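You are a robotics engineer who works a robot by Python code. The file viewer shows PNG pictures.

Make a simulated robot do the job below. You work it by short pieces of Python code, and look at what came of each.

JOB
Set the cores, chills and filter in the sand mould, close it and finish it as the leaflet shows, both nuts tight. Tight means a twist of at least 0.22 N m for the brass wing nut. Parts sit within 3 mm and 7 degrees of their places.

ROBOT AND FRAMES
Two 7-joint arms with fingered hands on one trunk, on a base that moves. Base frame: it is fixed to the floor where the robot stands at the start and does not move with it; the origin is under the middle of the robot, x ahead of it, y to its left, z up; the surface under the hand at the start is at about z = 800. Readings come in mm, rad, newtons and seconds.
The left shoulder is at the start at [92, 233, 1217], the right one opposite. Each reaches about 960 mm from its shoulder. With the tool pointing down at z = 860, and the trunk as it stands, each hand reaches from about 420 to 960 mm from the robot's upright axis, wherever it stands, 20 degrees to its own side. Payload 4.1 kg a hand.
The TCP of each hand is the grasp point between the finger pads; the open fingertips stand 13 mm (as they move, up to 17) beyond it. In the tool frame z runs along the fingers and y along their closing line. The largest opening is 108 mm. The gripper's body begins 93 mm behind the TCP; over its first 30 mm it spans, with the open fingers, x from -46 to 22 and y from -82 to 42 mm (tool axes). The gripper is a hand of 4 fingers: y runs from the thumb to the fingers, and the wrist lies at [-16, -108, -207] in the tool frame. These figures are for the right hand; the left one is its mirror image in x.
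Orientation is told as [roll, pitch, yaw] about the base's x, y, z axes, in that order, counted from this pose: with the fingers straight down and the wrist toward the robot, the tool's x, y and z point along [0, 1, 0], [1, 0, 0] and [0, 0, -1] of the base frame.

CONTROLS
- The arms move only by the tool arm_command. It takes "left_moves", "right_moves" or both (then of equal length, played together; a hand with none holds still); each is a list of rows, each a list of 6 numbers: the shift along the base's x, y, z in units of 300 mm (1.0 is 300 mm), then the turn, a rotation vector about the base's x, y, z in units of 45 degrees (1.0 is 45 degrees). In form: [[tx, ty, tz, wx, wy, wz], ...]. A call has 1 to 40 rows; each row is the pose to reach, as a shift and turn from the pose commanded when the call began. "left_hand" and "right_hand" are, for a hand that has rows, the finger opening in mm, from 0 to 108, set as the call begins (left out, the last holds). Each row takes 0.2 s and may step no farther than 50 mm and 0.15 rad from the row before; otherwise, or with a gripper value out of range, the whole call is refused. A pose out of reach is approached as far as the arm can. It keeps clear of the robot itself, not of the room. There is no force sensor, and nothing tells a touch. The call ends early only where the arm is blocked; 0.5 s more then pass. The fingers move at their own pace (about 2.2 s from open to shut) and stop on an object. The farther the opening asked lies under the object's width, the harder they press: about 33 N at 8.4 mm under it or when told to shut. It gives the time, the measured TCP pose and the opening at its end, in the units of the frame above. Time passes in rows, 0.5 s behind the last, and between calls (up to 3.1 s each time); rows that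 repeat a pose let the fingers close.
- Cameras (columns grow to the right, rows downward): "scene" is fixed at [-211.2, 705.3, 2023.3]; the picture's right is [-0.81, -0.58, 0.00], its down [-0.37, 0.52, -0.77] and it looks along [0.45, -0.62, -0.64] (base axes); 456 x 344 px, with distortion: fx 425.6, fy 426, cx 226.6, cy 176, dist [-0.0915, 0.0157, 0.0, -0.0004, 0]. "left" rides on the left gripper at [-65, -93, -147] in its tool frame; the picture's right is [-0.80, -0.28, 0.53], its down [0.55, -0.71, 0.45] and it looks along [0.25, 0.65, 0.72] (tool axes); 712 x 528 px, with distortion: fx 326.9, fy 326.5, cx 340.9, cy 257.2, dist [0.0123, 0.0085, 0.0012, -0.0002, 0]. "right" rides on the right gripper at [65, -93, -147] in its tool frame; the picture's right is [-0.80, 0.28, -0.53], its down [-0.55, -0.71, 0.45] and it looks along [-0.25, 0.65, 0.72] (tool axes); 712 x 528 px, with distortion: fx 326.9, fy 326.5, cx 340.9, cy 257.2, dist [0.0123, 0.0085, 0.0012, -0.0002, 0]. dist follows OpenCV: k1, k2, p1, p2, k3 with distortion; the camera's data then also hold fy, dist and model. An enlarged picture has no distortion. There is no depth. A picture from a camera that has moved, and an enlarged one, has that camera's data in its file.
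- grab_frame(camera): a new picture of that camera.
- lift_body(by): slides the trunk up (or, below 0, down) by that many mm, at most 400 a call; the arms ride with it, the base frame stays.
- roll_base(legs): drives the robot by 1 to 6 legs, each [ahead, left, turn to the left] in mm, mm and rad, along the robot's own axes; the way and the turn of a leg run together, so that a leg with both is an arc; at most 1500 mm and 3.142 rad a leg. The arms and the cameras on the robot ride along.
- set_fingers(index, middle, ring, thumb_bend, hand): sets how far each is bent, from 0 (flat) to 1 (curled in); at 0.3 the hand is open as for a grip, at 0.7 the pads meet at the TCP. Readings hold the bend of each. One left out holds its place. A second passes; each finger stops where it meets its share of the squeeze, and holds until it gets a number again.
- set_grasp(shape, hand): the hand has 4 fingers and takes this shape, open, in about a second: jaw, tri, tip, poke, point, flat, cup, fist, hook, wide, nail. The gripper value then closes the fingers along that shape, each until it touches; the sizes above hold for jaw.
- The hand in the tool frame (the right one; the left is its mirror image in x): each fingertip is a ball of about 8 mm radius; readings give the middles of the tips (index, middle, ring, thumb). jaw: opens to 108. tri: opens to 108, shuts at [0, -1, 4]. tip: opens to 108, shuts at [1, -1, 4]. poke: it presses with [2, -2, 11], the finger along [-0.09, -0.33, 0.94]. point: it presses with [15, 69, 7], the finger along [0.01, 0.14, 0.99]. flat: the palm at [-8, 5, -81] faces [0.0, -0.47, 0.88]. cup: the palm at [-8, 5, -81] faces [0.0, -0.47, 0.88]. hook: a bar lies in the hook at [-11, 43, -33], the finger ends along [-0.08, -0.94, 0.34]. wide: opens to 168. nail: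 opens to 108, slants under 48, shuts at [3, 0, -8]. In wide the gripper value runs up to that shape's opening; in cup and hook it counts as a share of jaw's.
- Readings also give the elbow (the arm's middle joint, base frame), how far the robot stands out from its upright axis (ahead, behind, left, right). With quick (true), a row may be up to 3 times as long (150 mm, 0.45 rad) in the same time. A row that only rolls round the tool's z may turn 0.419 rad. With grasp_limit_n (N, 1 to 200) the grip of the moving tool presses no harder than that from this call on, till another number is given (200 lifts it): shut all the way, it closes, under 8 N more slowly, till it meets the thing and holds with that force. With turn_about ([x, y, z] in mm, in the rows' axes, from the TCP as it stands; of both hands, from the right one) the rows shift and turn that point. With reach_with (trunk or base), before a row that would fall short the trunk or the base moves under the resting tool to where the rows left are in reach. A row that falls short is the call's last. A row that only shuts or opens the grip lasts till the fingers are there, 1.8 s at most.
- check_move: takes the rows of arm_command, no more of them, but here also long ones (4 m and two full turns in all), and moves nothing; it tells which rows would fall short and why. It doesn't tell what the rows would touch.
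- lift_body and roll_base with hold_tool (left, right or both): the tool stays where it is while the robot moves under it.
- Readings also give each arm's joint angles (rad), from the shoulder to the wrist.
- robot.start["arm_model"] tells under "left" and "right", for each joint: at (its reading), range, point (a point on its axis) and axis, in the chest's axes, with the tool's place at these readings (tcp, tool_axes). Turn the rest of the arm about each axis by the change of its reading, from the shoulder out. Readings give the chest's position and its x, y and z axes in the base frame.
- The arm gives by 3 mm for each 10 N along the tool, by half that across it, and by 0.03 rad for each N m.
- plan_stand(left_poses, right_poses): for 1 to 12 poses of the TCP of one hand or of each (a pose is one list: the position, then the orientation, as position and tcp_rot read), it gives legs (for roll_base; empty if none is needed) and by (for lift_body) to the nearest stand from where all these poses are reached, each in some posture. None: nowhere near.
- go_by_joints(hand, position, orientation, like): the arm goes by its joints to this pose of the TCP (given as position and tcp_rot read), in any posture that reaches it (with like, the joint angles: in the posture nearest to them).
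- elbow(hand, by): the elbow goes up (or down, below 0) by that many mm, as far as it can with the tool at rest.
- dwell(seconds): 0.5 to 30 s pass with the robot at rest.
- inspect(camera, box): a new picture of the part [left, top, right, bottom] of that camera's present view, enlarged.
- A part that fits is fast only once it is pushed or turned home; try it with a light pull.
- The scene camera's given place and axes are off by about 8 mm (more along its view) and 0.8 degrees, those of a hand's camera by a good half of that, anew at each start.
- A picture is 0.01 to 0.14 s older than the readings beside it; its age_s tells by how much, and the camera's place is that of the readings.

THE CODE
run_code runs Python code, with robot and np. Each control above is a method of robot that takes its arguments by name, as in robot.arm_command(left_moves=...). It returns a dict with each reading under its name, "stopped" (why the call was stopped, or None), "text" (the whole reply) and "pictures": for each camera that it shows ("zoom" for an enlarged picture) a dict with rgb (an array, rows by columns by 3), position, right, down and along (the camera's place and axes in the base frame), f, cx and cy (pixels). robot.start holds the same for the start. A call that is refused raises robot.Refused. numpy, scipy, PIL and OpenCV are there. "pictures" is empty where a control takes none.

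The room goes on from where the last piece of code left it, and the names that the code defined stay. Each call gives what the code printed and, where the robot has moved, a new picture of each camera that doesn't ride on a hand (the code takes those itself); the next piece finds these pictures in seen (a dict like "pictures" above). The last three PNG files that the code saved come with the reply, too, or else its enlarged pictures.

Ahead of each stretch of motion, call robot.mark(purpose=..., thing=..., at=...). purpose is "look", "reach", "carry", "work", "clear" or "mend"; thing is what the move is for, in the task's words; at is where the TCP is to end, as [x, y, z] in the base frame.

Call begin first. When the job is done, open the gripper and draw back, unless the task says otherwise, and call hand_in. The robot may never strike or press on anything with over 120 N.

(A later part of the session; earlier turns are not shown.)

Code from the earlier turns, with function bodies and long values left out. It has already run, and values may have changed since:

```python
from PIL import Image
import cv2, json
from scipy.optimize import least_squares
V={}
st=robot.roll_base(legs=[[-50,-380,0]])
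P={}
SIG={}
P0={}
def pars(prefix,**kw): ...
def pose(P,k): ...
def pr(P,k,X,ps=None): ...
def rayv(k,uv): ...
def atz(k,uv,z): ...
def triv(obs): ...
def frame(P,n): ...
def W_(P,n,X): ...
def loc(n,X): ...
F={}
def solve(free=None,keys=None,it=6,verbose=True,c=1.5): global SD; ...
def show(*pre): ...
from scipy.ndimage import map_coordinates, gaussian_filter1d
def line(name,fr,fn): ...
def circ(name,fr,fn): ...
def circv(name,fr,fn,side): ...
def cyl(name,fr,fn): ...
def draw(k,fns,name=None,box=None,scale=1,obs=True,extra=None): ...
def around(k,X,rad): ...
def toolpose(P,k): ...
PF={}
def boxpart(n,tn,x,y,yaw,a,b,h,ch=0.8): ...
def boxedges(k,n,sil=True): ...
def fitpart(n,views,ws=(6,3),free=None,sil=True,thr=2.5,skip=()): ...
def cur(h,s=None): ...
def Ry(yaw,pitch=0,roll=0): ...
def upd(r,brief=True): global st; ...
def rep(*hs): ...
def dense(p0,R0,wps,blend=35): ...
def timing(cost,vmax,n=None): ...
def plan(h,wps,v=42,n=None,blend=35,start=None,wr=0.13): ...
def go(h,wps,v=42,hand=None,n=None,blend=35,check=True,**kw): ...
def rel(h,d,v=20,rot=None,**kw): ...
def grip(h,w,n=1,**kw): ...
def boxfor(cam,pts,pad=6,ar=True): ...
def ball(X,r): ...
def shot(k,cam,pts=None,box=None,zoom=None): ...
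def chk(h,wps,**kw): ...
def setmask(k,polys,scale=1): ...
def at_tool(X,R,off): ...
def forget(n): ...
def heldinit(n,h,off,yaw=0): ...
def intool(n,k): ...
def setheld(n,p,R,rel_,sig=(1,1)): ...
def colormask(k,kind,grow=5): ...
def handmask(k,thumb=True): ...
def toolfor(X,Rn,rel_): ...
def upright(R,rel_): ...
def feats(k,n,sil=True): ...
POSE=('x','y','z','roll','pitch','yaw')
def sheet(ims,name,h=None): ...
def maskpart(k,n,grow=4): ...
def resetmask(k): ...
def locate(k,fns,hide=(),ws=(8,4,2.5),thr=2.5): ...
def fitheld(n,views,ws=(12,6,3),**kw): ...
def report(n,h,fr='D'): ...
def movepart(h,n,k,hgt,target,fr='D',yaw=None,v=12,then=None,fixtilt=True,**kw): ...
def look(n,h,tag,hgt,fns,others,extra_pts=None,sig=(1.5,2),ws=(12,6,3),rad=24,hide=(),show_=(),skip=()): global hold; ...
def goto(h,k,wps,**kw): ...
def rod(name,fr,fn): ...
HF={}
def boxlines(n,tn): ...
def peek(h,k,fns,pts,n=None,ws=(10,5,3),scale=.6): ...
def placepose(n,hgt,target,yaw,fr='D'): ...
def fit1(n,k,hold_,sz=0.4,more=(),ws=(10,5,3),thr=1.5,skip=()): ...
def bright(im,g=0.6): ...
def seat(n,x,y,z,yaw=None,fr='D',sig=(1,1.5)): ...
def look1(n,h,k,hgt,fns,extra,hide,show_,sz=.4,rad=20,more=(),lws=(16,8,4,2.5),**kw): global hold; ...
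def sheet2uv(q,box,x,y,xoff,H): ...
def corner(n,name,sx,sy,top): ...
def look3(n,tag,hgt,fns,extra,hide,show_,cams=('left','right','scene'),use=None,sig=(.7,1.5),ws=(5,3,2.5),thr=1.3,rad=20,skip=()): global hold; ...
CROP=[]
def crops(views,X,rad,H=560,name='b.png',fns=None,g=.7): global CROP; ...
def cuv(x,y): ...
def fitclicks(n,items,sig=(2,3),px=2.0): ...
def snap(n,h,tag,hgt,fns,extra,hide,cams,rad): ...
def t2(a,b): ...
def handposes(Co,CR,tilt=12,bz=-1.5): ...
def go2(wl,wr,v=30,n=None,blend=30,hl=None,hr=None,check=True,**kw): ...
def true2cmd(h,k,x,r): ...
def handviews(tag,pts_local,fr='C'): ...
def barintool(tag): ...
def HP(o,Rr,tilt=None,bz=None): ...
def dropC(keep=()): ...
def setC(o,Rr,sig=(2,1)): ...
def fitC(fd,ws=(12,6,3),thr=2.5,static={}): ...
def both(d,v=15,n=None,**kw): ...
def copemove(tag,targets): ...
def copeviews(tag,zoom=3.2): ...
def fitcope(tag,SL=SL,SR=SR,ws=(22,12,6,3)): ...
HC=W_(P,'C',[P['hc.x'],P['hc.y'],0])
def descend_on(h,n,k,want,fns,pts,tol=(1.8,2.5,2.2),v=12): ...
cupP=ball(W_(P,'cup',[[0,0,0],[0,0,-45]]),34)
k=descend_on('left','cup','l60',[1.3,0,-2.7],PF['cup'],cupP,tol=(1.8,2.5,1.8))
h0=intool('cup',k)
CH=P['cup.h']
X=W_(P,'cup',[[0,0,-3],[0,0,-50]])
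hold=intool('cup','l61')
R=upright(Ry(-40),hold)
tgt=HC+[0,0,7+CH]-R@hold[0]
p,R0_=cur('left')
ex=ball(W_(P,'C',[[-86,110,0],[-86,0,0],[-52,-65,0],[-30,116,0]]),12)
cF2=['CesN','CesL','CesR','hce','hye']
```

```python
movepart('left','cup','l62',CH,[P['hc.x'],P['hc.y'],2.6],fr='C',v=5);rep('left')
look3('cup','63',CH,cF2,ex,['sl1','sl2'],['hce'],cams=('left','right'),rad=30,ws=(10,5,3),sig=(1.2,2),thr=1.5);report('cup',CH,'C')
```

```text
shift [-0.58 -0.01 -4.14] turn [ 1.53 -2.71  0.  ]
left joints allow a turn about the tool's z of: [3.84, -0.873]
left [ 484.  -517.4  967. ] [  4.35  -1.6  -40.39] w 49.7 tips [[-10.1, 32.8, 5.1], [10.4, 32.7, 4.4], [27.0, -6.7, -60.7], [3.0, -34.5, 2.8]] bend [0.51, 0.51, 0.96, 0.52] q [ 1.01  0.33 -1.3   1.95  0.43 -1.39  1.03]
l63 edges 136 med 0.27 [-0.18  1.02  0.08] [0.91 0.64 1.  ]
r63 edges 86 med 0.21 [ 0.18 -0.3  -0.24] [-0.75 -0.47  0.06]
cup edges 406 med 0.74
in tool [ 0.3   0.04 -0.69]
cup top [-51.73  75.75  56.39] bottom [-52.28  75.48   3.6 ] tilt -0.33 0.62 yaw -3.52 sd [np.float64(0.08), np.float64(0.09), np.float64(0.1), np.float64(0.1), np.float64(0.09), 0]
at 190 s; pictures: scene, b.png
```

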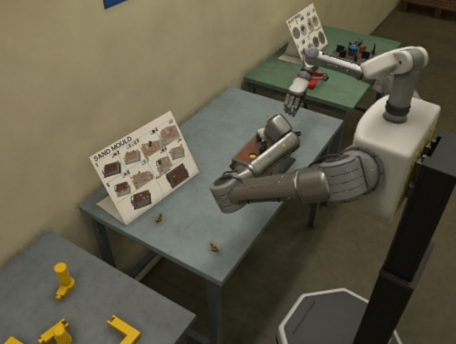

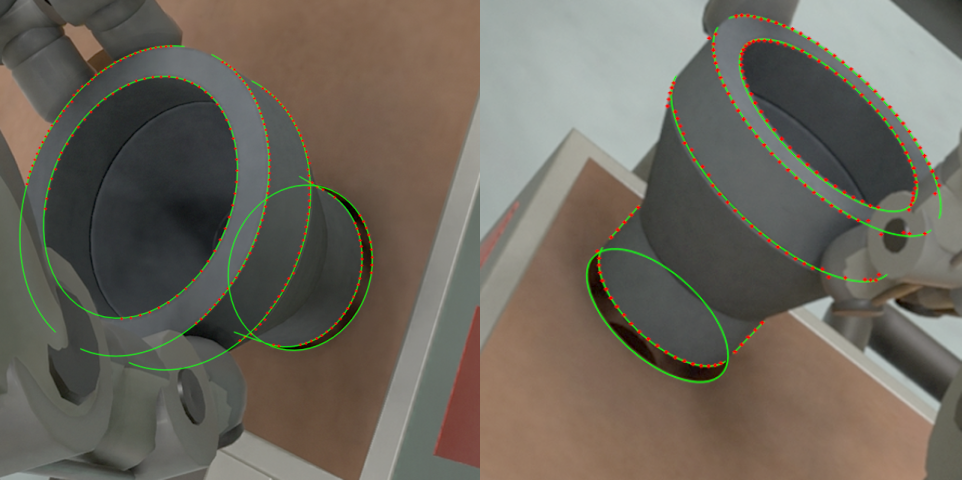

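```python
p,R=cur('left');go('left',[(p+[.5,-.45,-2],R),(p+[.5,-.45,-15.3],R)],v=4,blend=1,check=False);rep('left')
look3('cup','64',CH,['CesN','CesL','CesR','hye'],ex,['sl1','sl2'],['hce'],cams=('left','right'),rad=30,ws=(12,6,3),sig=(1.5,2),thr=1.5,skip=('b','sA','sB'));report('cup',CH,'C')
```

```text
left joints allow a turn about the tool's z of: [3.84, -1.047]
left [ 484.5 -519.2  952.8] [  4.35  -1.6  -40.39] w 49.7 tips [[-10.1, 32.8, 5.1], [10.4, 32.7, 4.4], [27.0, -6.7, -60.7], [3.0, -34.5, 2.8]] bend [0.51, 0.51, 0.96, 0.52] q [ 0.99  0.32 -1.31  1.92  0.41 -1.37  1.03]
l64 edges 121 med 0.35 [0.44 0.77 0.25] [ 0.29  0.48 -0.46]
r64 edges 88 med 0.32 [ 0.21 -0.29 -0.36] [-0.7  -0.43  0.17]
cup edges 347 med 0.64
in tool [ 0.15 -0.27 -1.22]
cup top [-51.51  74.46  41.8 ] bottom [-51.67  74.95 -11.  ] tilt 0.53 0.25 yaw -3.52 sd [np.float64(0.1), np.float64(0.1), np.float64(0.12), np.float64(0.16), np.float64(0.16), 0]
at 191 s; pictures: scene, b.png
```

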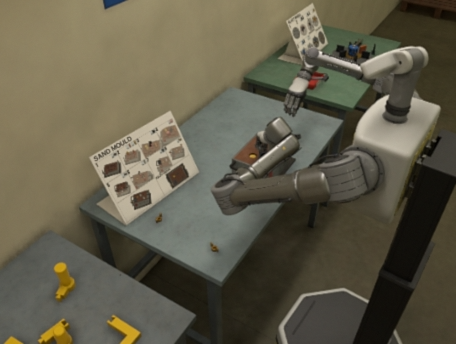

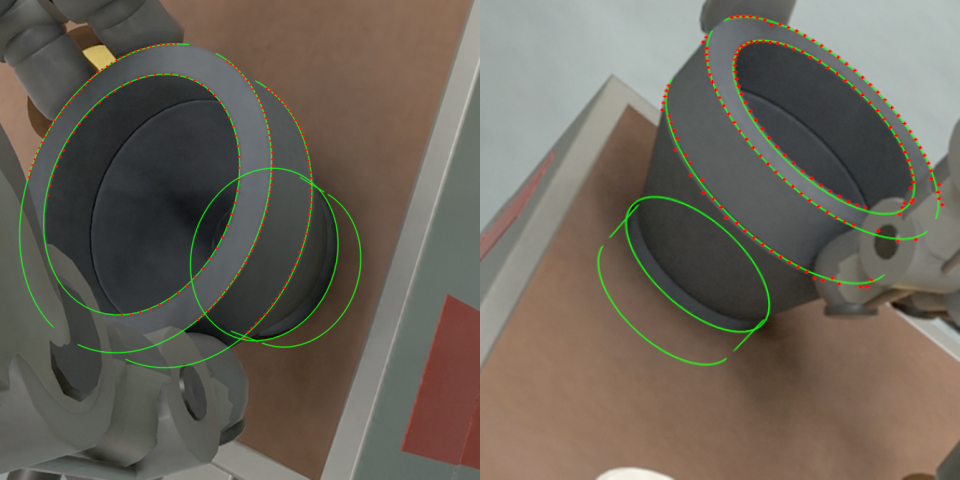

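```python
forget('cup')
crops(['l38','l25','l55b'],[438,-106.5,814],32,H=560,g=.8,name='a.png');CA=CROP
crops(['l48','l49'],W_(P,'D',[-55,138,48]),24,H=500,g=.8,name='b.png');CB=CROP
```

```text
at 191 s; pictures: a.png, b.png
```

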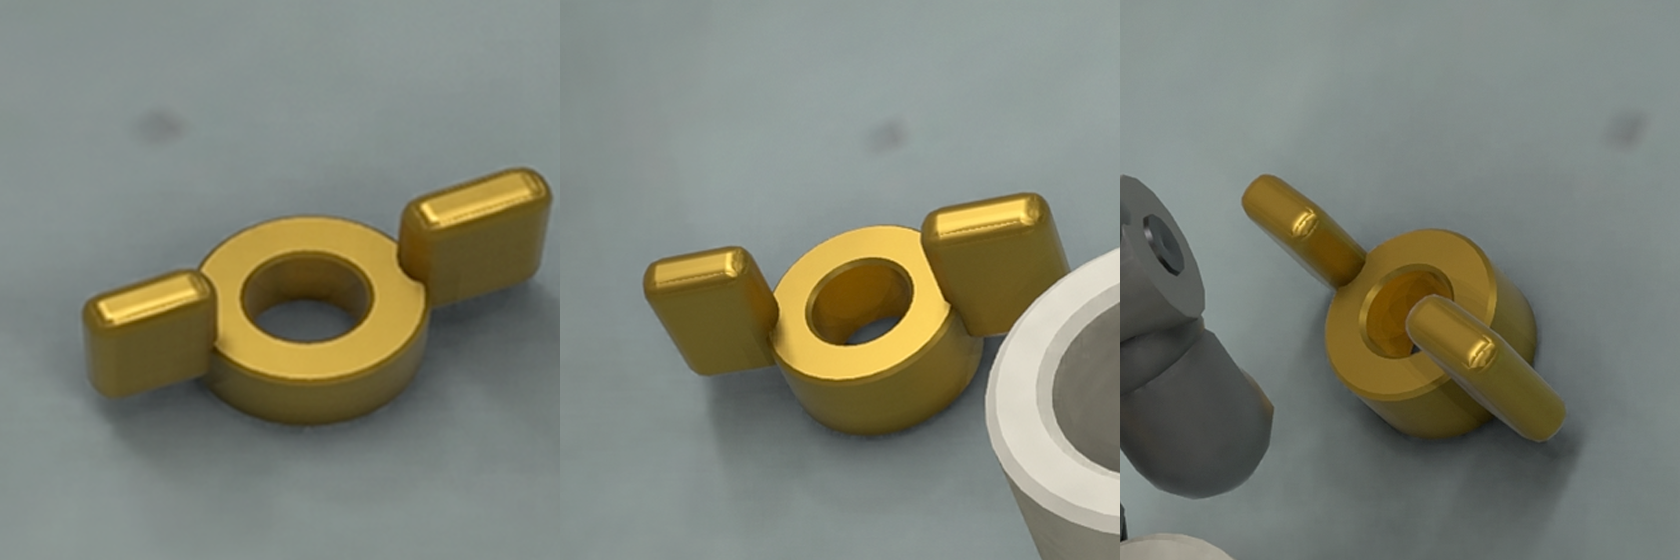

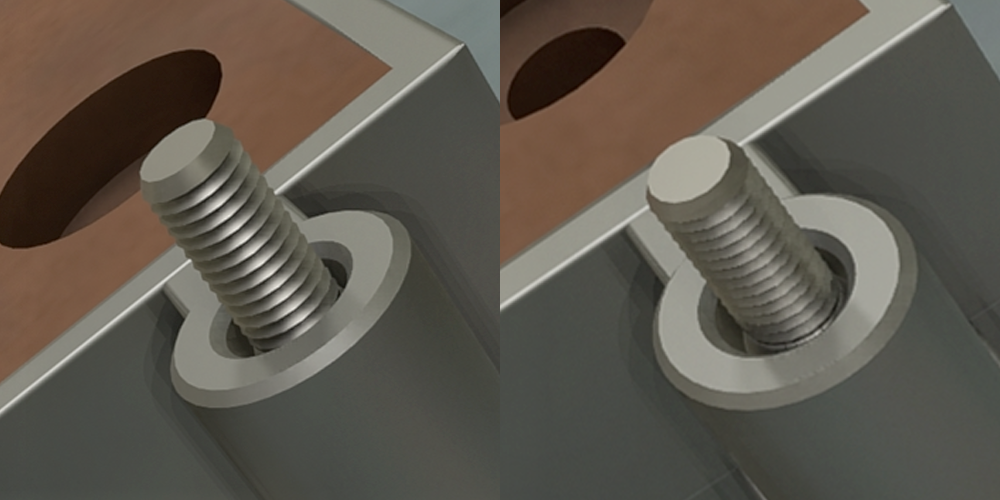

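```python
CROP=CA
def T(*pp): return triv([cuv(*q)[:2] for q in pp])
print('bore',T((307,297),(860,301),(1408,312)))
print('wing A top',T((148,293),(695,263),(1283,205)),'wing B top',T((478,195),(987,213),(1455,335)))
pars('nt.',R=11,r=5.5,h=11.5,w0=10,w1=23,wt=2.5,zt=11,zb=-7,rr=(1.5,.4))
def nutmodel(n,x,y,z,yaw):
    """frame at the hub's top, x along the wings"""
    pars(n+'.',x=x,y=y,z=z,yaw=yaw,roll=(0,0),pitch=(0,0))
    circ(n+'i',n,lambda P:[0,0,-.3,P['nt.r']]);circv(n+'f',n,lambda P:[0,0,-.4,P['nt.R']-.1],1);circv(n+'n',n,lambda P:[0,0,-.3,P['nt.R']-.3],-1);circv(n+'b',n,lambda P:[0,0,-P['nt.h']+.5,P['nt.R']],-1)
    cyl(n+'s',n,lambda P:[0,0,-P['nt.h']+1,-1,P['nt.R']])
    out=[n+x for x in('i','f','n','b','sA','sB')]
    # rounded wing edges: silhouettes of rods along the edges
    for wn,sg in (('P',1),('M',-1)):
        def C(P,ix,iy,iz,sg=sg):
            r=P['nt.rr'];return np.array([sg*((P['nt.w0']+r) if ix==0 else (P['nt.w1']-r)),iy*(P['nt.wt']-r),(P['nt.zb']+r) if iz==0 else (P['nt.zt']-r)])
        def hull(P,t,o,e,sg=sg,C=C):
            o0,R=frame(P,n);ol=(o-o0)@R;best=None
            ends={'top':((0,1),(1,1)),'bot':((0,0),(1,0)),'out':((1,0),(1,1)),'in':((0,0),(0,1))}[e];outw={'top':[0,0,1],'bot':[0,0,-1],'out':[sg,0,0],'in':[-sg,0,0]}[e]
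            for iy in (1,-1):
                A=C(P,ends[0][0],iy,ends[0][1]);B=C(P,ends[1][0],iy,ends[1][1]);u=(B-A)/np.linalg.norm(B-A);m=np.cross(u,A-ol);m/=np.linalg.norm(m)
                if m@np.array(outw)<0:m=-m
                if m[1]*iy>=0 or best is None: best=(A,B,m)
            A,B,m=best;return (A+m*P['nt.rr']+np.outer(t,B-A))@R.T+o0
        for e in ('top','bot','out','in'):
            f=lambda P,t,o,e=e,hull=hull:hull(P,t,o,e);f.kind='line';F[n+wn+e]=f;out.append(n+wn+e)
    PF[n]=out
X=T((307,297),(860,301),(1408,312))[0];A_=T((148,293),(695,263),(1283,205))[0];B_=T((478,195),(987,213),(1455,335))[0]
nutmodel('n2',*X,np.degrees(np.arctan2(*(A_-B_)[[1,0]])));P['nt.zt']=(A_[2]+B_[2])/2-X[2];P['nt.h']=X[2]-800.5
nv=['l38','l25','l55b','l55','l2','r38']
fitpart('n2',nv,ws=(10,6,4,3),free=lambda q:q.startswith('n2.') or q.startswith('nt.'));show('n2.','nt.')
crops(['l38','l25','l55b'],[438,-106.5,814],32,H=450,g=.8,name='a.png',fns=PF['n2'])
# pitch
o,_=pose(P,'l48');c=W_(P,'D',[-55,137.8,0]);d=(o-c)*[1,1,0];d/=np.linalg.norm(d);zz=np.arange(42,58,0.05)
u=pr(P,'l48',c+d*4.8+np.outer(zz,[0,0,1]));g=map_coordinates(V['l48']['rgb'].mean(2),[u[:,1],u[:,0]],order=1);g-=gaussian_filter1d(g,30)
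ps=np.arange(1,3,.01);print('pitch',ps[np.argmax([abs((g*np.exp(2j*np.pi*zz/p_)).sum()) for p_ in ps])])
CROP=CB;print('pin top',loc('D',T((182,160),(690,170))[0]))
```

```text
bore (array([ 436.63, -104.08,  811.88]), [0.08, 0.21, 0.28])
wing A top (array([ 451.4 , -108.2 ,  823.24]), [0.16, 0.27, 0.4]) wing B top (array([ 421.13, -100.62,  822.99]), [0.28, 0.26, 0.5])
n2. x 436.81(0.02)  y -103.87(0.01)  z 812.39(0.04)  yaw -13.64(0.04)  roll 0.00(-1.00)  pitch 0.00(-1.00)
nt. R 10.78(0.02)  r 6.05(0.03)  h 12.83(0.10)  w0 9.02(0.07)  w1 21.87(0.06)  wt 3.05(0.02)  zt 11.01(0.12)  zb -7.59(0.12)  rr 2.78(0.16)
pitch 1.5000000000000004
pin top [-54.94 136.1   58.95]
at 191 s; pictures: a.png
```

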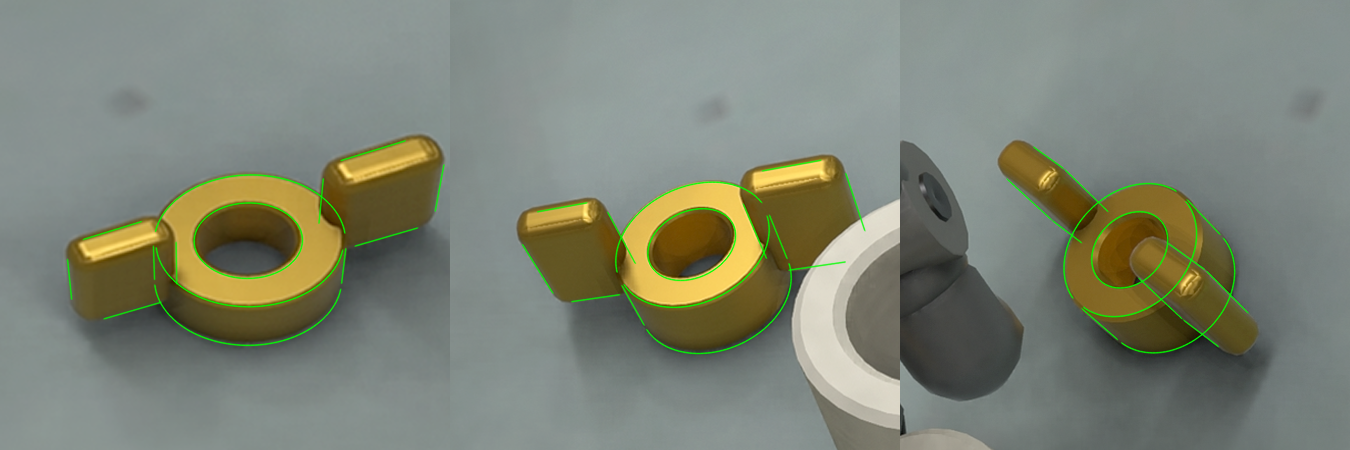

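```python
for q,v_ in (('nt.R',10.9),('nt.h',12.2),('nt.rr',2.2),('nt.wt',3),('nt.w0',9),('nt.w1',22),('nt.r',5.9),('nt.zt',11),('nt.zb',-7.8)): P[q]=P0[q]=v_;SIG[q]=.02
A_=atz('l0',(565,603),823);B_=atz('l0',(485,683),823);X=atz('l0',(527,649),812.4);print(A_,B_,X)
nutmodel('n1',X[0],X[1],812.4,np.degrees(np.arctan2(*(A_-B_)[[1,0]])));SIG['n1.z']=.3
fitpart('n1',['l0','r0','s0','s1'],ws=(8,4,3));fitpart('n2',nv,ws=(3,));show('n1.','n2.')
crops(['l0','r0','s1'],W_(P,'n1',[0,0,0]),32,H=330,g=.8,name='a.png',fns=PF['n1'])
PL=W_(P,'D',[-P['m.pinx'],P['m.piny'],0]);PR=W_(P,'D',[P['m.pinx'],-P['m.piny'],0]);print(PL,PR)
for yw in (P['n1.yaw']+90,P['n1.yaw']-90):
    n1=W_(P,'n1',[0,0,0]);print(yw,chk('left',[([484,-519,1010],Ry(-40)),(n1+[0,0,150],Ry(yw)),(n1,Ry(yw)),(n1+[0,0,160],Ry(yw)),(PL+[0,0,120],Ry(40)),(PL+[0,0,72],Ry(40)),(PL+[0,0,72],Ry(-35))]))
```

```text
[ 707.17 -111.32  823.  ] [697.64 -80.43 823.  ] [703.44 -96.01 812.4 ]
n1. x 703.78(0.04)  y -95.71(0.03)  z 812.23(0.08)  yaw -74.34(0.13)  roll 0.00(-1.00)  pitch 0.00(-1.00)
n2. x 436.80(0.02)  y -103.85(0.01)  z 812.40(0.03)  yaw -13.64(0.04)  roll 0.00(-1.00)  pitch 0.00(-1.00)
[ 476.04 -456.46  872.56] [ 603.95 -724.11  872.56]
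15.655165318883292 every row is in reach
-164.3448346811167 left hand would fall short: row 2, 3, 4, 5 (row 2: the arm is stretched; short by 87.0 mm and 0.401 rad; another posture of the arm reaches the last pose; with reach_with the robot looks for a place from which the rows are in reach)
at 191 s; pictures: scene, a.png
```

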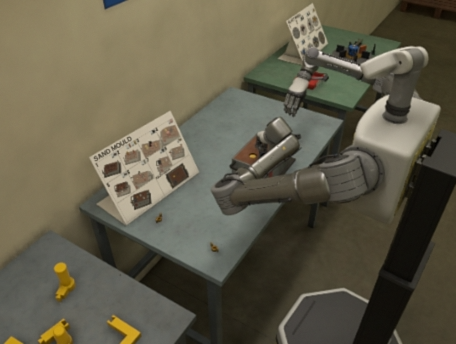

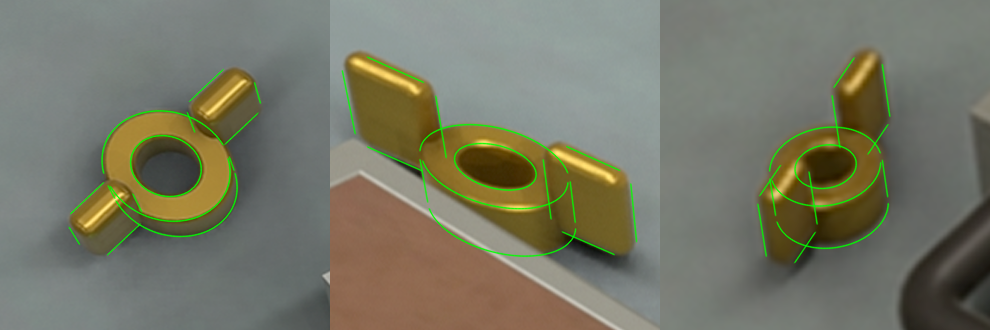

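```python
robot.mark(purpose='clear',thing='pouring cup',at=[484,-519,1010])
grip('left',66)
R=Ry(P['n1.yaw']+90);tgt=at_tool([P['n1.x'],P['n1.y'],812.8],R,[0.6,-0.5,0]);p,R0_=cur('left')
robot.mark(purpose='reach',thing='wing nut',at=tgt.tolist())
go('left',[(p+[0,0,62],R0_),(tgt+[-25,-50,160],R),(tgt+[0,0,80],R),(tgt+[0,0,26],R)],v=45,blend=36);rep('left');print(st['left_elbow'])
nP=ball(W_(P,'n1',[0,0,0]),30)
peek('left','l65',PF['n1'],nP,'n1',ws=(16,8,3),scale=1)
shot('r65','right',pts=ball(W_(P,'C',[[-52,75,42],[-52,-65,42],[-86,140,0],[-86,-116,0]]),34),zoom=3.5)
seat('cup',P['hc.x'],P['hc.y'],41.8,fr='C');draw('r65',PF['cup'][:4]+PF['sl1'],'b.png',obs=False,scale=.6)
```

```text
left joints allow a turn about the tool's z of: [3.84, -1.047]
left joints allow a turn about the tool's z of: [0.873, -1.396]
left [705.  -96.4 837.8] [ 0.   -0.06 15.81] w 67.8 tips [[-10.1, 39.3, 4.0], [9.5, 40.5, 3.8], [26.6, -6.7, -60.2], [3.2, -40.3, 3.1]] bend [0.46, 0.45, 0.95, 0.44] q [ 0.74  0.69 -1.    1.36  0.4  -1.06  1.24]
[295.3, 49.4, 1096.0]
l65 edges 159 med 1.91 [ 0.67 -0.08  1.41] [ 0.02 -2.33  3.07]
n1 in tool [ 2.79  0.1  27.7 ] yaw -90.45478392599537
at 197 s; pictures: scene, a.png, b.png
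```

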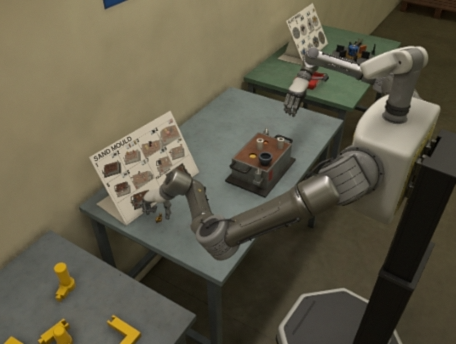

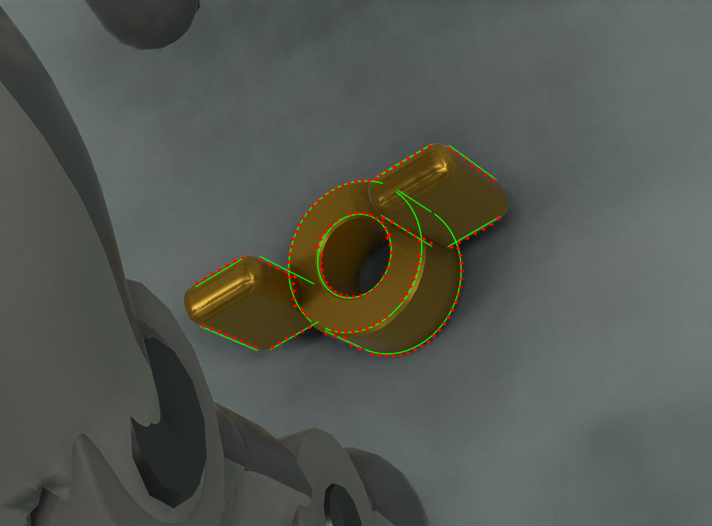

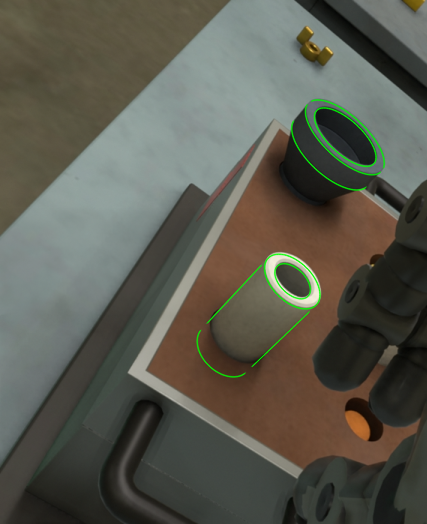

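```python
for q in P:
    if q.startswith('vl65.'): P[q]=0
for q in P:
    if q.startswith('nt.'): SIG[q]=.4
P['nt.r']=P0['nt.r']=5.4
for n in ('n1','n2'): PF[n]=[f for f in PF[n] if f[2:] not in ('n','Pin','Min')]
for w in (8,4,3):
    keys=fitpart('n1',['l0','r0','s0','s1','l65'],ws=(w,),free=lambda q:q.startswith('vl65.'))+fitpart('n2',nv,ws=(w,))
    solve(free=lambda q:q[:3] in('n1.','n2.','nt.') or q.startswith('vl65.'),keys=keys,it=3)
show('nt.','n1.','n2.','vl65.');print(intool('n1','l65')[0])
crops(['l65','l25'],W_(P,'n1',[0,0,0]),32,H=450,g=.8,name='a.png',fns=PF['n1'])
draw('l65',PF['n1'],'a.png',box=around('l65',W_(P,'n1',[0,0,0]),30),scale=1.2);
```

```text
n 1130 median |r| 1.341 90% 5.5
n 1131 median |r| 1.148 90% 3.4
n 1135 median |r| 0.977 90% 2.8
nt. R 10.85(0.02)  r 6.02(0.03)  h 12.35(0.10)  w0 9.00(0.40)  w1 21.83(0.06)  wt 3.07(0.02)  zt 11.10(0.12)  zb -7.75(0.11)  rr 2.80(0.16)
n1. x 703.74(0.04)  y -95.79(0.04)  z 812.16(0.09)  yaw -74.86(0.10)  roll 0.00(-1.00)  pitch 0.00(-1.00)
n2. x 436.80(0.02)  y -103.88(0.01)  z 812.31(0.05)  yaw -13.66(0.05)  roll 0.00(-1.00)  pitch 0.00(-1.00)
vl65. tx 0.97(0.24)  rx 0.81(1.06)  ty 0.58(0.24)  ry -2.03(1.07)  tz -0.09(0.30)  rz 0.05(1.09)
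[ 2.31 -0.62 26.31]
at 197 s; pictures: a.png
```

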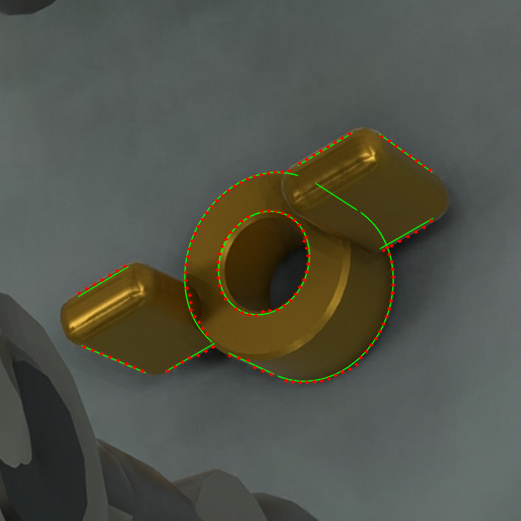

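```python
for q in P:
    if q.startswith('nt.'): P0[q]=P[q];SIG[q]=.02
e=intool('n1','l65')[0]-np.array([0.6,-0.5,0.6]);p,R=cur('left');d=R@e
go('left',[(p+d*[1,1,.4],R),(p+d,R)],v=10,blend=3,check=False,hand=36);rep('left')
peek('left','l66',PF['n1'],nP,'n1',ws=(14,7,3),scale=1)
```

```text
left joints allow a turn about the tool's z of: [0.873, -1.396]
left [705.  -95.8 813.7] [ 0.   -0.17 15.81] w 34.3 tips [[-9.1, 25.7, 3.6], [9.9, 24.6, 3.3], [26.6, -6.7, -60.2], [2.2, -25.7, 2.7]] bend [0.57, 0.58, 0.95, 0.58] q [ 0.73  0.66 -1.    1.3   0.37 -1.01  1.24]
l66 edges 95 med 0.74 [ 1.25  0.53 -0.75] [ 0.73 -1.67 -0.88]
n1 in tool [ 0.68 -1.41  1.02] yaw -90.7842572188378
at 198 s; pictures: scene, a.png
```

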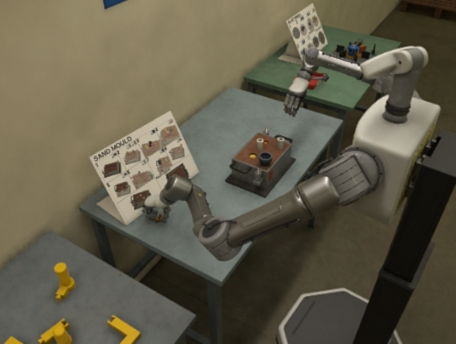

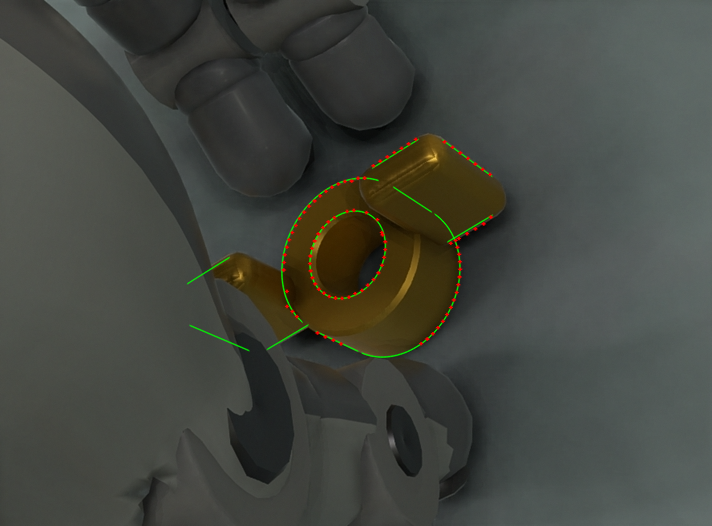

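```python
rel('left',[-0.4,0,-1.0],v=3,check=False)
grip('left',16,grasp_limit_n=12);rep('left')
robot.mark(purpose='carry',thing='wing nut',at=(PL+[0,0,72]).tolist())
rel('left',[0,0,32],v=10,check=False);rep('left')
h0=intool('n1','l66');hold=(np.array([0.3,-1,0.3]),h0[1])
setheld('n1',*cur('left'),hold,sig=(1.5,4));X=W_(P,'n1',[0,0,0])
shot('l67','left',pts=ball(X,27),zoom=4.5);shot('s67','scene',pts=ball(X,35));resetmask('l67')
fitheld('n1',['l67'],ws=(14,8,4));hold=intool('n1','l67');print(hold);show('n1.')
crops(['l67','s67'],X,32,H=500,g=.8,name='a.png',fns=PF['n1'])
```

```text
left joints allow a turn about the tool's z of: [0.873, -1.222]
left joints allow a turn about the tool's z of: [0.873, -1.222]
left [704.5 -96.2 814.1] [ 0.    0.06 15.7 ] w 17.7 tips [[-9.0, 14.9, 4.4], [10.2, 14.6, 4.7], [26.6, -6.7, -60.2], [0.4, -17.3, 3.8]] bend [0.65, 0.65, 0.95, 0.63] q [ 0.73  0.66 -1.    1.29  0.38 -1.01  1.24]
left joints allow a turn about the tool's z of: [0.873, -1.396]
left [706.  -95.8 842.3] [ 0.   -0.17 15.81] w 15.0 tips [[-8.8, 16.7, 4.3], [9.1, 14.5, 4.2], [26.9, -6.4, -64.8], [-0.1, -18.5, 2.4]] bend [0.64, 0.65, 0.98, 0.64] q [ 0.75  0.7  -1.    1.38  0.41 -1.07  1.24]
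n1 edges 76 med 1.07
(array([0.9 , 0.82, 4.24]), array([[-0.99,  0.07, -0.1 ],
       [ 0.09,  0.98, -0.16],
       [ 0.09, -0.17, -0.98]]))
n1. x 706.28(0.59)  y -93.85(0.57)  z 840.18(0.69)  yaw -69.60(0.35)  roll 8.19(0.31)  pitch -7.68(0.40)
at 202 s; pictures: scene, a.png
```

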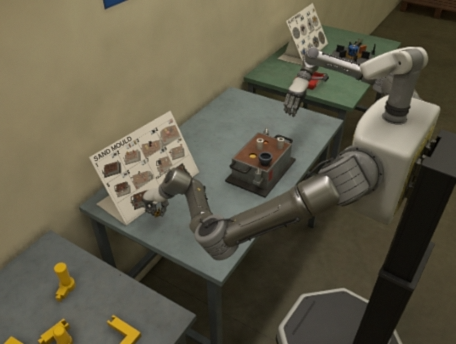

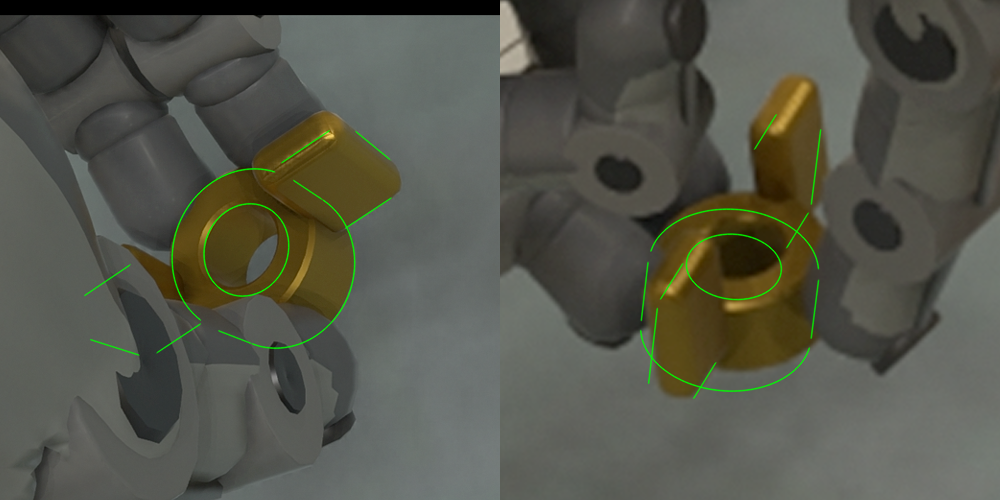

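```python
for n in ('n1','n2'):
    F[n+'kc']=lambda P,t,o,n=n:W_(P,n,np.array([[0,0,-.3]]))
    F[n+'kP']=lambda P,t,o,n=n:W_(P,n,np.array([[15.4,0,10.5]]));F[n+'kM']=lambda P,t,o,n=n:W_(P,n,np.array([[-15.4,0,10.5]]))
setheld('n1',*toolpose(P,'l67'),(np.array([0.3,-1,1]),h0[1]))
fitclicks('n1',[('n1kc',247,250),('n1kc',752,248),('n1kP',297,150),('n1kP',783,103),('n1kM',685,268)],sig=(3,10),px=4);show('n1.')
for a in POSE: P0['n1.'+a]=P['n1.'+a];SIG['n1.'+a]=1 if a in 'xyz' else 4
fitheld('n1',['l67','s67'],ws=(10,6,3),thr=1.5);hold=intool('n1','l67');print(hold);show('n1.')
crops(['l67','s67'],X,32,H=500,g=.8,name='a.png',fns=PF['n1'])
```

```text
n 10 median |r| 0.208 90% 0.41
[[0.1, 0.5], [-1.0, -0.9], [-0.8, -1.6], [1.9, 1.6], [0.1, 0.2]]
n1. x 704.68(0.43)  y -95.76(0.33)  z 843.00(0.42)  yaw -71.30(1.39)  roll -1.66(1.55)  pitch 4.36(2.72)
n1 edges 172 med 1.48
(array([ 0.03, -1.14,  0.2 ]), array([[-1.  ,  0.09, -0.02],
       [ 0.09,  0.99,  0.05],
       [ 0.03,  0.05, -1.  ]]))
n1. x 704.80(0.28)  y -95.27(0.25)  z 843.85(0.37)  yaw -69.08(0.18)  roll 0.57(0.25)  pitch 3.21(0.25)
at 202 s; pictures: a.png
```

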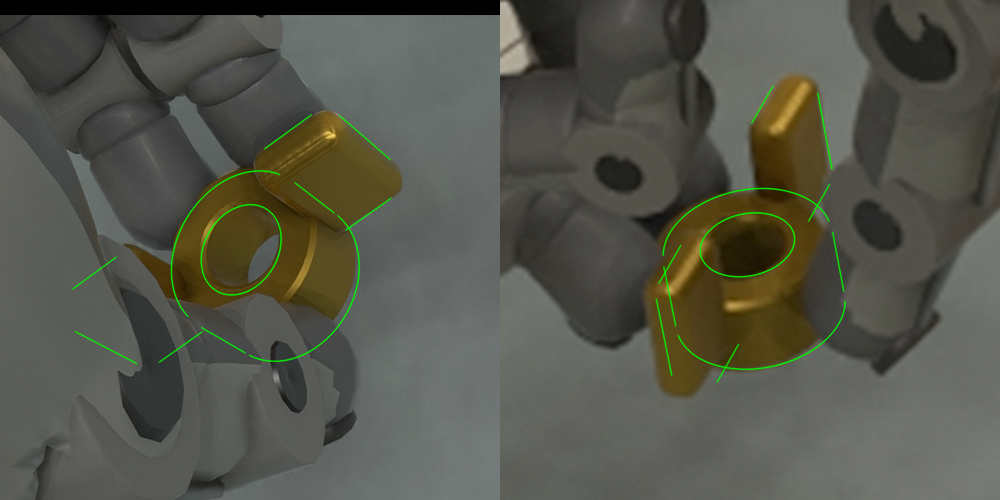

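```python
from scipy.spatial import ConvexHull
def nutparts(rr=2.0,R=10.95,h=12.0,w0=9.0,w1=22.0,wt=3.0,zt=11.0,zb=-8.0):
    a=np.linspace(0,2*np.pi,40,endpoint=False)
    hub=np.vstack([np.stack([r*np.cos(a),r*np.sin(a),z+0*a],1) for r,z in ((R-.6,0),(R,-.6),(R,-h+.6),(R-.6,-h))])
    i=np.arange(60)+.5;ph=np.arccos(1-2*i/60);th=np.pi*(1+5**.5)*i;sp=np.stack([np.cos(th)*np.sin(ph),np.sin(th)*np.sin(ph),np.cos(ph)],1);sp=np.vstack([sp,np.eye(3),-np.eye(3)])*rr
    w=np.vstack([np.array([x,y,z])+sp for x in (w0+rr,w1-rr) for y in (rr-wt,wt-rr) for z in (zb+rr,zt-rr)]);w=w[ConvexHull(w).vertices]
    return [hub,w,w*[-1,1,1]]
NP=nutparts()
def goldpts(k,n):
    b=[int(max(0,x)) for x in around(k,W_(P,n,[0,0,0]),36)];im=cv2.GaussianBlur(V[k]['rgb'][b[1]:b[3],b[0]:b[2]].astype(np.float32),(0,0),.8)
    g=(im[...,1]-im[...,2])/(im.sum(2)/3+12);r=(im[...,0]-im[...,1])/(im.sum(2)/3+12)
    sc=g-0.8*np.maximum(r-.3,0);up=3 if V[k]['cam']=='scene' else 1
    sc=cv2.resize(sc,None,fx=up,fy=up,interpolation=cv2.INTER_CUBIC);m=(sc>0.36).astype(np.uint8)
    m=cv2.morphologyEx(m,cv2.MORPH_OPEN,np.ones((3,3),np.uint8))
    cn,_=cv2.findContours(m,cv2.RETR_EXTERNAL,cv2.CHAIN_APPROX_NONE);cn=[c for c in cn if cv2.contourArea(c)>150]
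    if not cn: return np.zeros((0,2))
    pts=np.vstack([c[:,0,:] for c in cn]).astype(float);pts=(pts+.5)/up-.5+b[:2];return pts[::max(1,len(pts)//220)]
def sdist(k,n,pts):
    ps=pose(P,k);d=[]
    for part in NP:
        u=pr(P,k,W_(P,n,part),ps);E=ConvexHull(u).equations;d.append((pts@E[:,:2].T+E[:,2]).max(1))
    return np.min(d,0)*((W_(P,n,[0,0,0])-ps[0])@ps[1][:,2])/V[k]['f']
def fitnut(n,views,sig=(1.5,6),free=POSE,starts=((0,0),),zsig=None):
    forget(n);G={k:goldpts(k,n) for k in views};G={k:g for k,g in G.items() if len(g)>20};names=[n+'.'+a for a in free];x0=np.array([P[q] for q in names]);sg=np.array([(zsig if a=='z' and zsig else sig[0]) if a in 'xyz' else sig[1]*(3 if a=='yaw' else 1) for a in free])
    def f(x,c):
        for q,v_ in zip(names,x):P[q]=v_
        out=[(x-x0)/sg]
        for k,g in G.items():
            d=sdist(k,n,g)+.05;cc=np.where(d>0,c*3,c);s=.35 if V[k]['cam']=='scene' else .2
            out.append(np.sign(d)*np.sqrt(np.log1p((d/cc)**2))*cc/s*np.sqrt(25/len(g)))
        return np.concatenate(out)
    best=None
    for s_ in starts:
        x=x0.copy()
        if 'roll' in free: x[free.index('roll')]+=s_[0];x[free.index('pitch')]+=s_[1]
        for c in (1.0,.5,.25): r=least_squares(f,x,args=(c,),diff_step=None,x_scale=sg,max_nfev=25);x=r.x
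        if best is None or r.cost<best.cost: best=r
    f(best.x,.25);C=np.linalg.inv(best.jac.T@best.jac)
    for i,q in enumerate(names): SD[q]=np.sqrt(C[i,i])
    print(n,'outline fit',round(best.cost,1),{k:round(float(np.mean(np.abs(sdist(k,n,g))<.4)),2) for k,g in G.items()});return G
def nutcrops(n,views,G=None,H=480,rad=32,name='a.png',extra=(),dz=0):
    crops(views,W_(P,n,[0,0,dz]),rad,H=H,g=.8,name=name,fns=list(extra));im=np.array(Image.open(name))
    for k,b,s,xo,_ in CROP:
        t=np.ascontiguousarray(im[:,xo:xo+H])
        for part in NP:
            u=(pr(P,k,W_(P,n,part))-b[:2])*s;cv2.polylines(t,[np.round(u[ConvexHull(u).vertices]*16).astype(np.int32)],True,(0,255,255),1,cv2.LINE_AA,4)
        u=(pr(P,k,F[n+'i'](P,np.linspace(0,1,40),None))-b[:2])*s;cv2.polylines(t,[np.round(u*16).astype(np.int32)],True,(0,255,255),1,cv2.LINE_AA,4)
        for q in ((G or {}).get(k,np.zeros((0,2)))[::2]-b[:2])*s: cv2.circle(t,(int(q[0]),int(q[1])),1,(255,0,0),-1)
        im[:,xo:xo+H]=t
    Image.fromarray(im).save(name)
sv={q:P[q] for q in P if q.startswith('n2.')};G=fitnut('n2',['l38','l25','l55b','r38']);show('n2.');nutcrops('n2',['l38','l25','l55b'],G,H=350,name='b.png');P.update(sv)
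G=fitnut('n1',['l67','s67'],starts=((0,0),(6,0),(-6,0),(0,-8)));show('n1.');hold=intool('n1','l67');print(hold);nutcrops('n1',['l67','s67'],G)
```

```text
n2 outline fit 115.5 {'l38': 0.52, 'l25': 0.68, 'l55b': 0.45, 'r38': 0.31}
n2. x 436.53(0.07)  y -103.84(0.05)  z 812.79(0.07)  yaw -14.19(0.25)  roll -0.41(0.35)  pitch 0.65(0.36)
n1 outline fit 47.6 {'l67': 0.53, 's67': 0.65}
n1. x 705.66(0.14)  y -94.72(0.11)  z 843.24(0.20)  yaw -70.57(0.53)  roll 2.09(0.72)  pitch 0.24(0.75)
(array([ 0.32, -0.16,  0.82]), array([[-1.  ,  0.06, -0.03],
       [ 0.06,  1.  , -0.  ],
       [ 0.03, -0.  , -1.  ]]))
at 202 s; pictures: b.png, a.png
```

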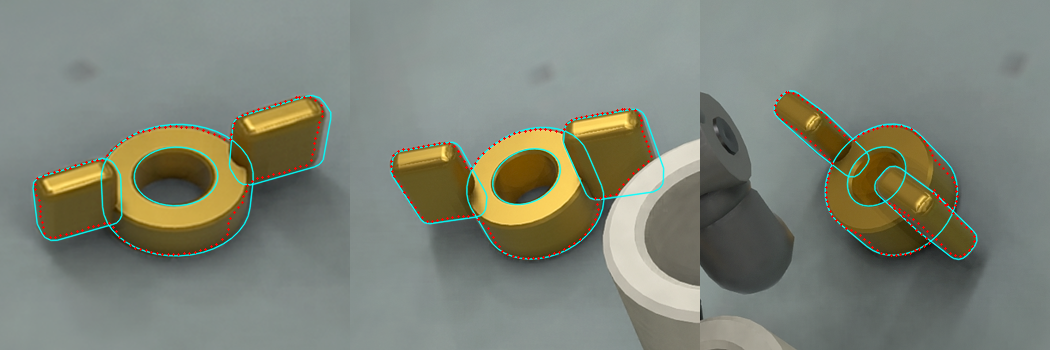

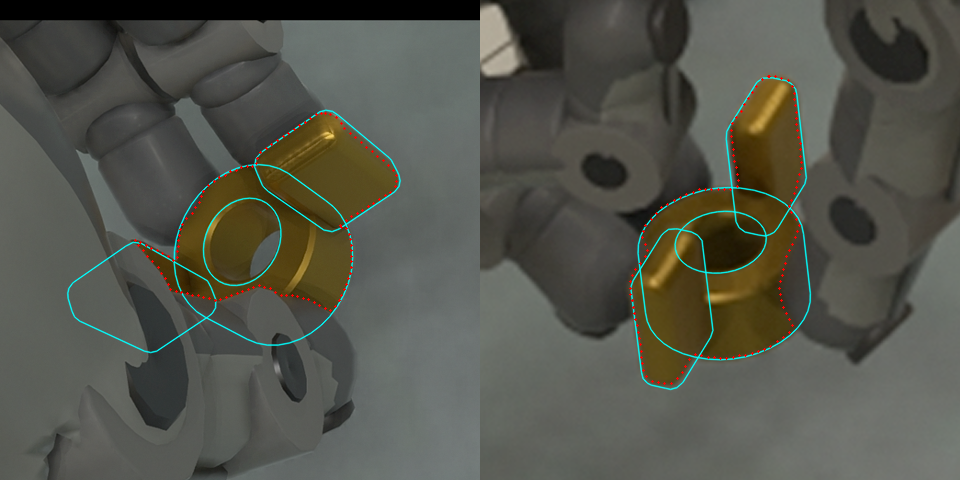

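```python
def goldpts(k,n,thr=0.28):
    b=[int(max(0,x)) for x in around(k,W_(P,n,[0,0,0]),36)];im=cv2.GaussianBlur(V[k]['rgb'][b[1]:b[3],b[0]:b[2]].astype(np.float32),(0,0),.8)
    g=(im[...,1]-im[...,2])/(im.sum(2)/3+12);r=(im[...,0]-im[...,1])/(im.sum(2)/3+12)
    sc=g-1.0*np.maximum(r-.62*g,0);up=3 if V[k]['cam']=='scene' else 1
    sc=cv2.resize(sc,None,fx=up,fy=up,interpolation=cv2.INTER_CUBIC);m=(sc>thr).astype(np.uint8)
    m=cv2.morphologyEx(m,cv2.MORPH_OPEN,np.ones((3,3),np.uint8))
    nl,lab=cv2.connectedComponents(m);keep=[i for i in range(1,nl) if (sc[lab==i]>.5).sum()>80];m=np.isin(lab,keep).astype(np.uint8)
    cn,_=cv2.findContours(m,cv2.RETR_EXTERNAL,cv2.CHAIN_APPROX_NONE)
    if not cn: return np.zeros((0,2))
    pts=np.vstack([c[:,0,:] for c in cn]).astype(float);pts=(pts+.5)/up-.5+b[:2];return pts[::max(1,len(pts)//220)]
R=upright(Ry(48),hold);tgt=PL+[0,0,60+9+12]-R@hold[0];p,R0_=cur('left');print(tgt)
print(chk('left',[(p+[-40,-60,150],R0_),(tgt+[0,0,45],R),(tgt,R),(tgt+[0,0,-12],R),(tgt+[0,0,-12],Ry(-20))]))
go('left',[(p+[-20,-30,150],None),(tgt+[0,0,45],R),(tgt,R)],v=32,blend=45);rep('left');print(st['left_elbow'])
setheld('n1',*cur('left'),hold,sig=(1.5,3));X=W_(P,'n1',[0,0,-8])
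shot('l68','left',pts=np.vstack([ball(X,30),ball(W_(P,'C',[[-55,138,-20],[-86,116,0],[-20,116,0],[-52,90,42]]),16)]),zoom=4.5);shot('s68','scene',pts=ball(X,45))
cF3=['CesL','CesN','cupo','cupi','cupn','bushoL','thrLA','thrLB']
sheet([draw('l68',cF3+['pintL']),draw('s68',cF3+['pintL'],scale=1.5)],'a.png',620)
```

```text
[ 476.36 -456.53  954.39]
every row is in reach
left joints allow a turn about the tool's z of: [5.585, -0.175]
left [ 475.5 -457.6  954.8] [-1.83  0.17 47.84] w 16.1 tips [[-8.8, 16.7, 4.3], [9.1, 14.5, 4.2], [26.3, -8.1, -60.7], [-0.3, -17.4, 2.8]] bend [0.64, 0.64, 0.96, 0.64] q [ 1.49  0.23 -1.67  1.87  1.13 -1.83  2.84]
[421.1, -195.3, 1263.9]
at 206 s; pictures: scene, a.png
```

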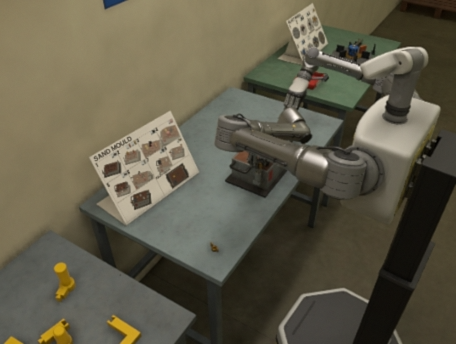

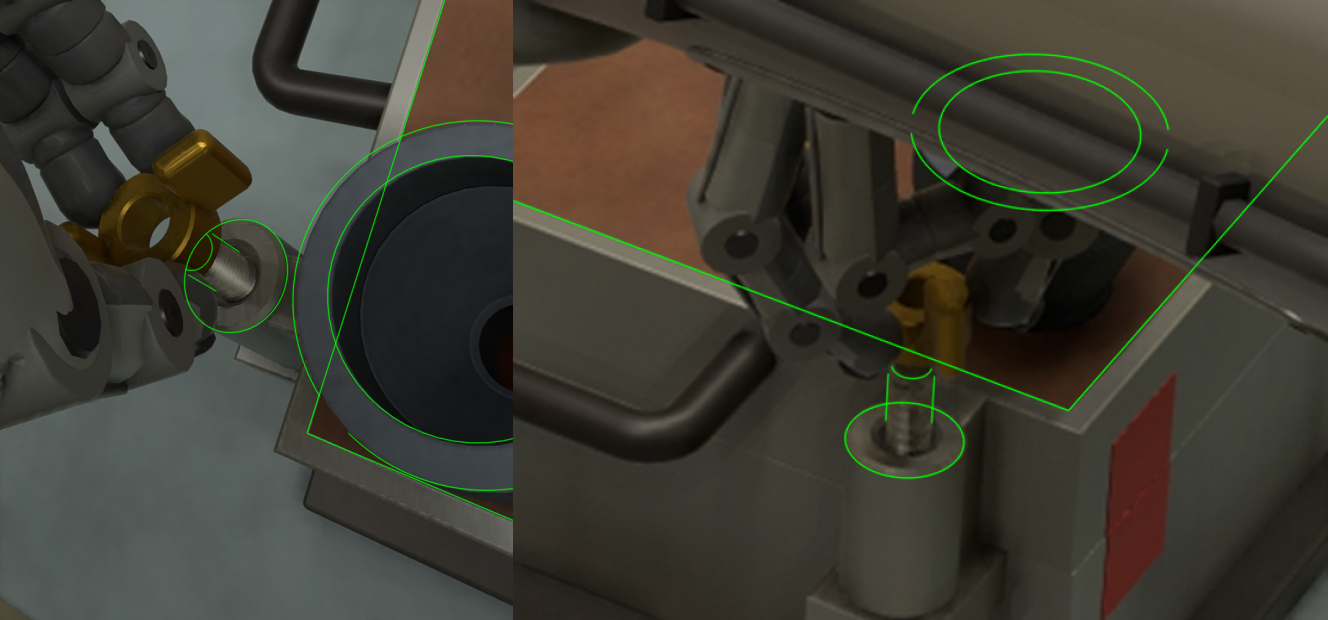

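```python
CROP=CB
for q in ((182,160),(690,170)):
    k,uv,_=cuv(*q);o,d=rayv(k,uv);t=((PL-o)[:2]@d[:2])/(d[:2]@d[:2]);print(k,loc('D',o+d*t))
for a in POSE: SIG['cup.'+a]=.5 if a in 'xyz' else .3
line('CesLn','C',lambda P:[[-78,P['m.l'],0],[10,P['m.l'],0]]);line('CesNl','C',lambda P:[[-P['m.w'],108,0],[-P['m.w'],90,0]])
cyl('thrL2','D',lambda P:[-P['m.pinx'],P['m.piny'],42,52,4.85])
cF3=['CesLn','CesNl','cupo','cupi','cupn','thrL2A','thrL2B','bsLA','bsLB']+HF['L'][4:]
locate('l68',['CesLn','CesNl','cupi','thrL2A','thrL2B']+HF['L'][4:]+HF['L'][:2],ws=(8,4,3))
setheld('n1',*toolpose(P,'l68'),hold,sig=(1.5,3))
G=fitnut('n1',['l68','s68'],sig=(1,4));report('n1',12);hold=intool('n1','l68');print(hold[0],-P['m.pinx'],P['m.piny'])
nutcrops('n1',['l68','s68'],G,extra=['thrL2A','thrL2B','pintL'],dz=-8,H=560)
```

```text
l48 [-54.75 137.74  59.7 ]
l49 [-54.97 137.76  60.41]
l68 edges 114 med 1.55 [0.2  0.08 0.33] [-0.72  1.04 -1.27]
n1 outline fit 62.3 {'l68': 0.69, 's68': 0.45}
n1 top [-55.57 137.59  81.45] bottom [-56.   136.92  69.48] tilt -3.35 1.8 yaw -41.47 sd [np.float64(0.08), np.float64(0.11), np.float64(0.15), np.float64(0.6), np.float64(0.62), np.float64(0.47)]
[-0.11  0.65  2.31] -54.97630739367863 137.75738989022133
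at 206 s; pictures: a.png
```

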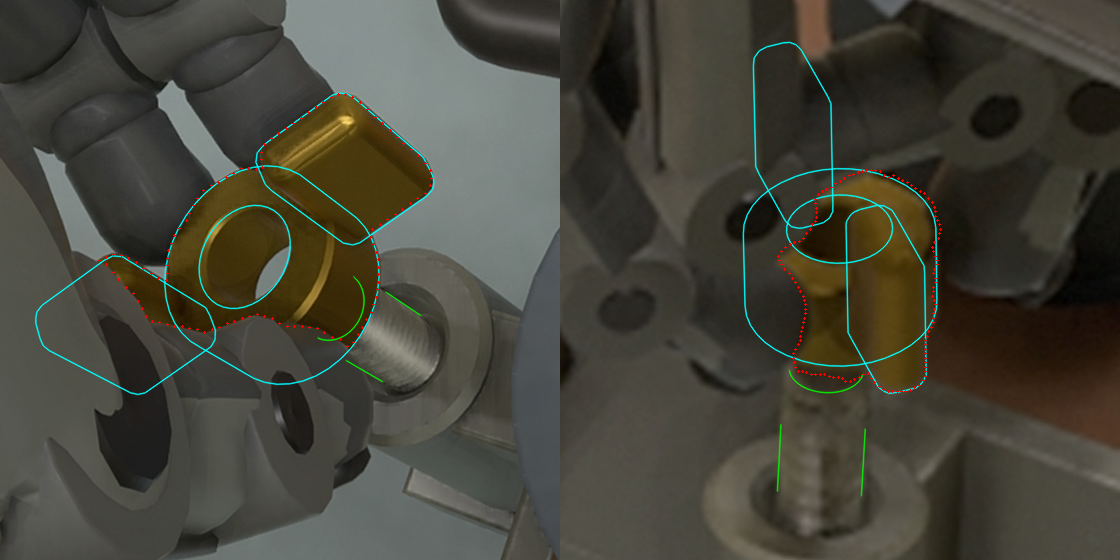

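```python
def toolcrop(k,H=520,rad=30,c=(0,0,0)):
    p,R=toolpose(P,k);b=around(k,p+R@np.array(c,float),rad);s=H/(b[2]-b[0]);A=np.array([[s,0,-b[0]*s],[0,s,-b[1]*s]]);return bright(cv2.warpAffine(V[k]['rgb'],A,(H,H),flags=cv2.INTER_CUBIC),.7)
a,b=toolcrop('l67'),toolcrop('l68')
e=cv2.Canny(cv2.GaussianBlur(a,(0,0),1.2),14,34)>0;c=b.copy();c[e]=(0,255,255)
Image.fromarray(np.hstack([a,b,c])).save('a.png')
```

```text
at 206 s; pictures: a.png
```

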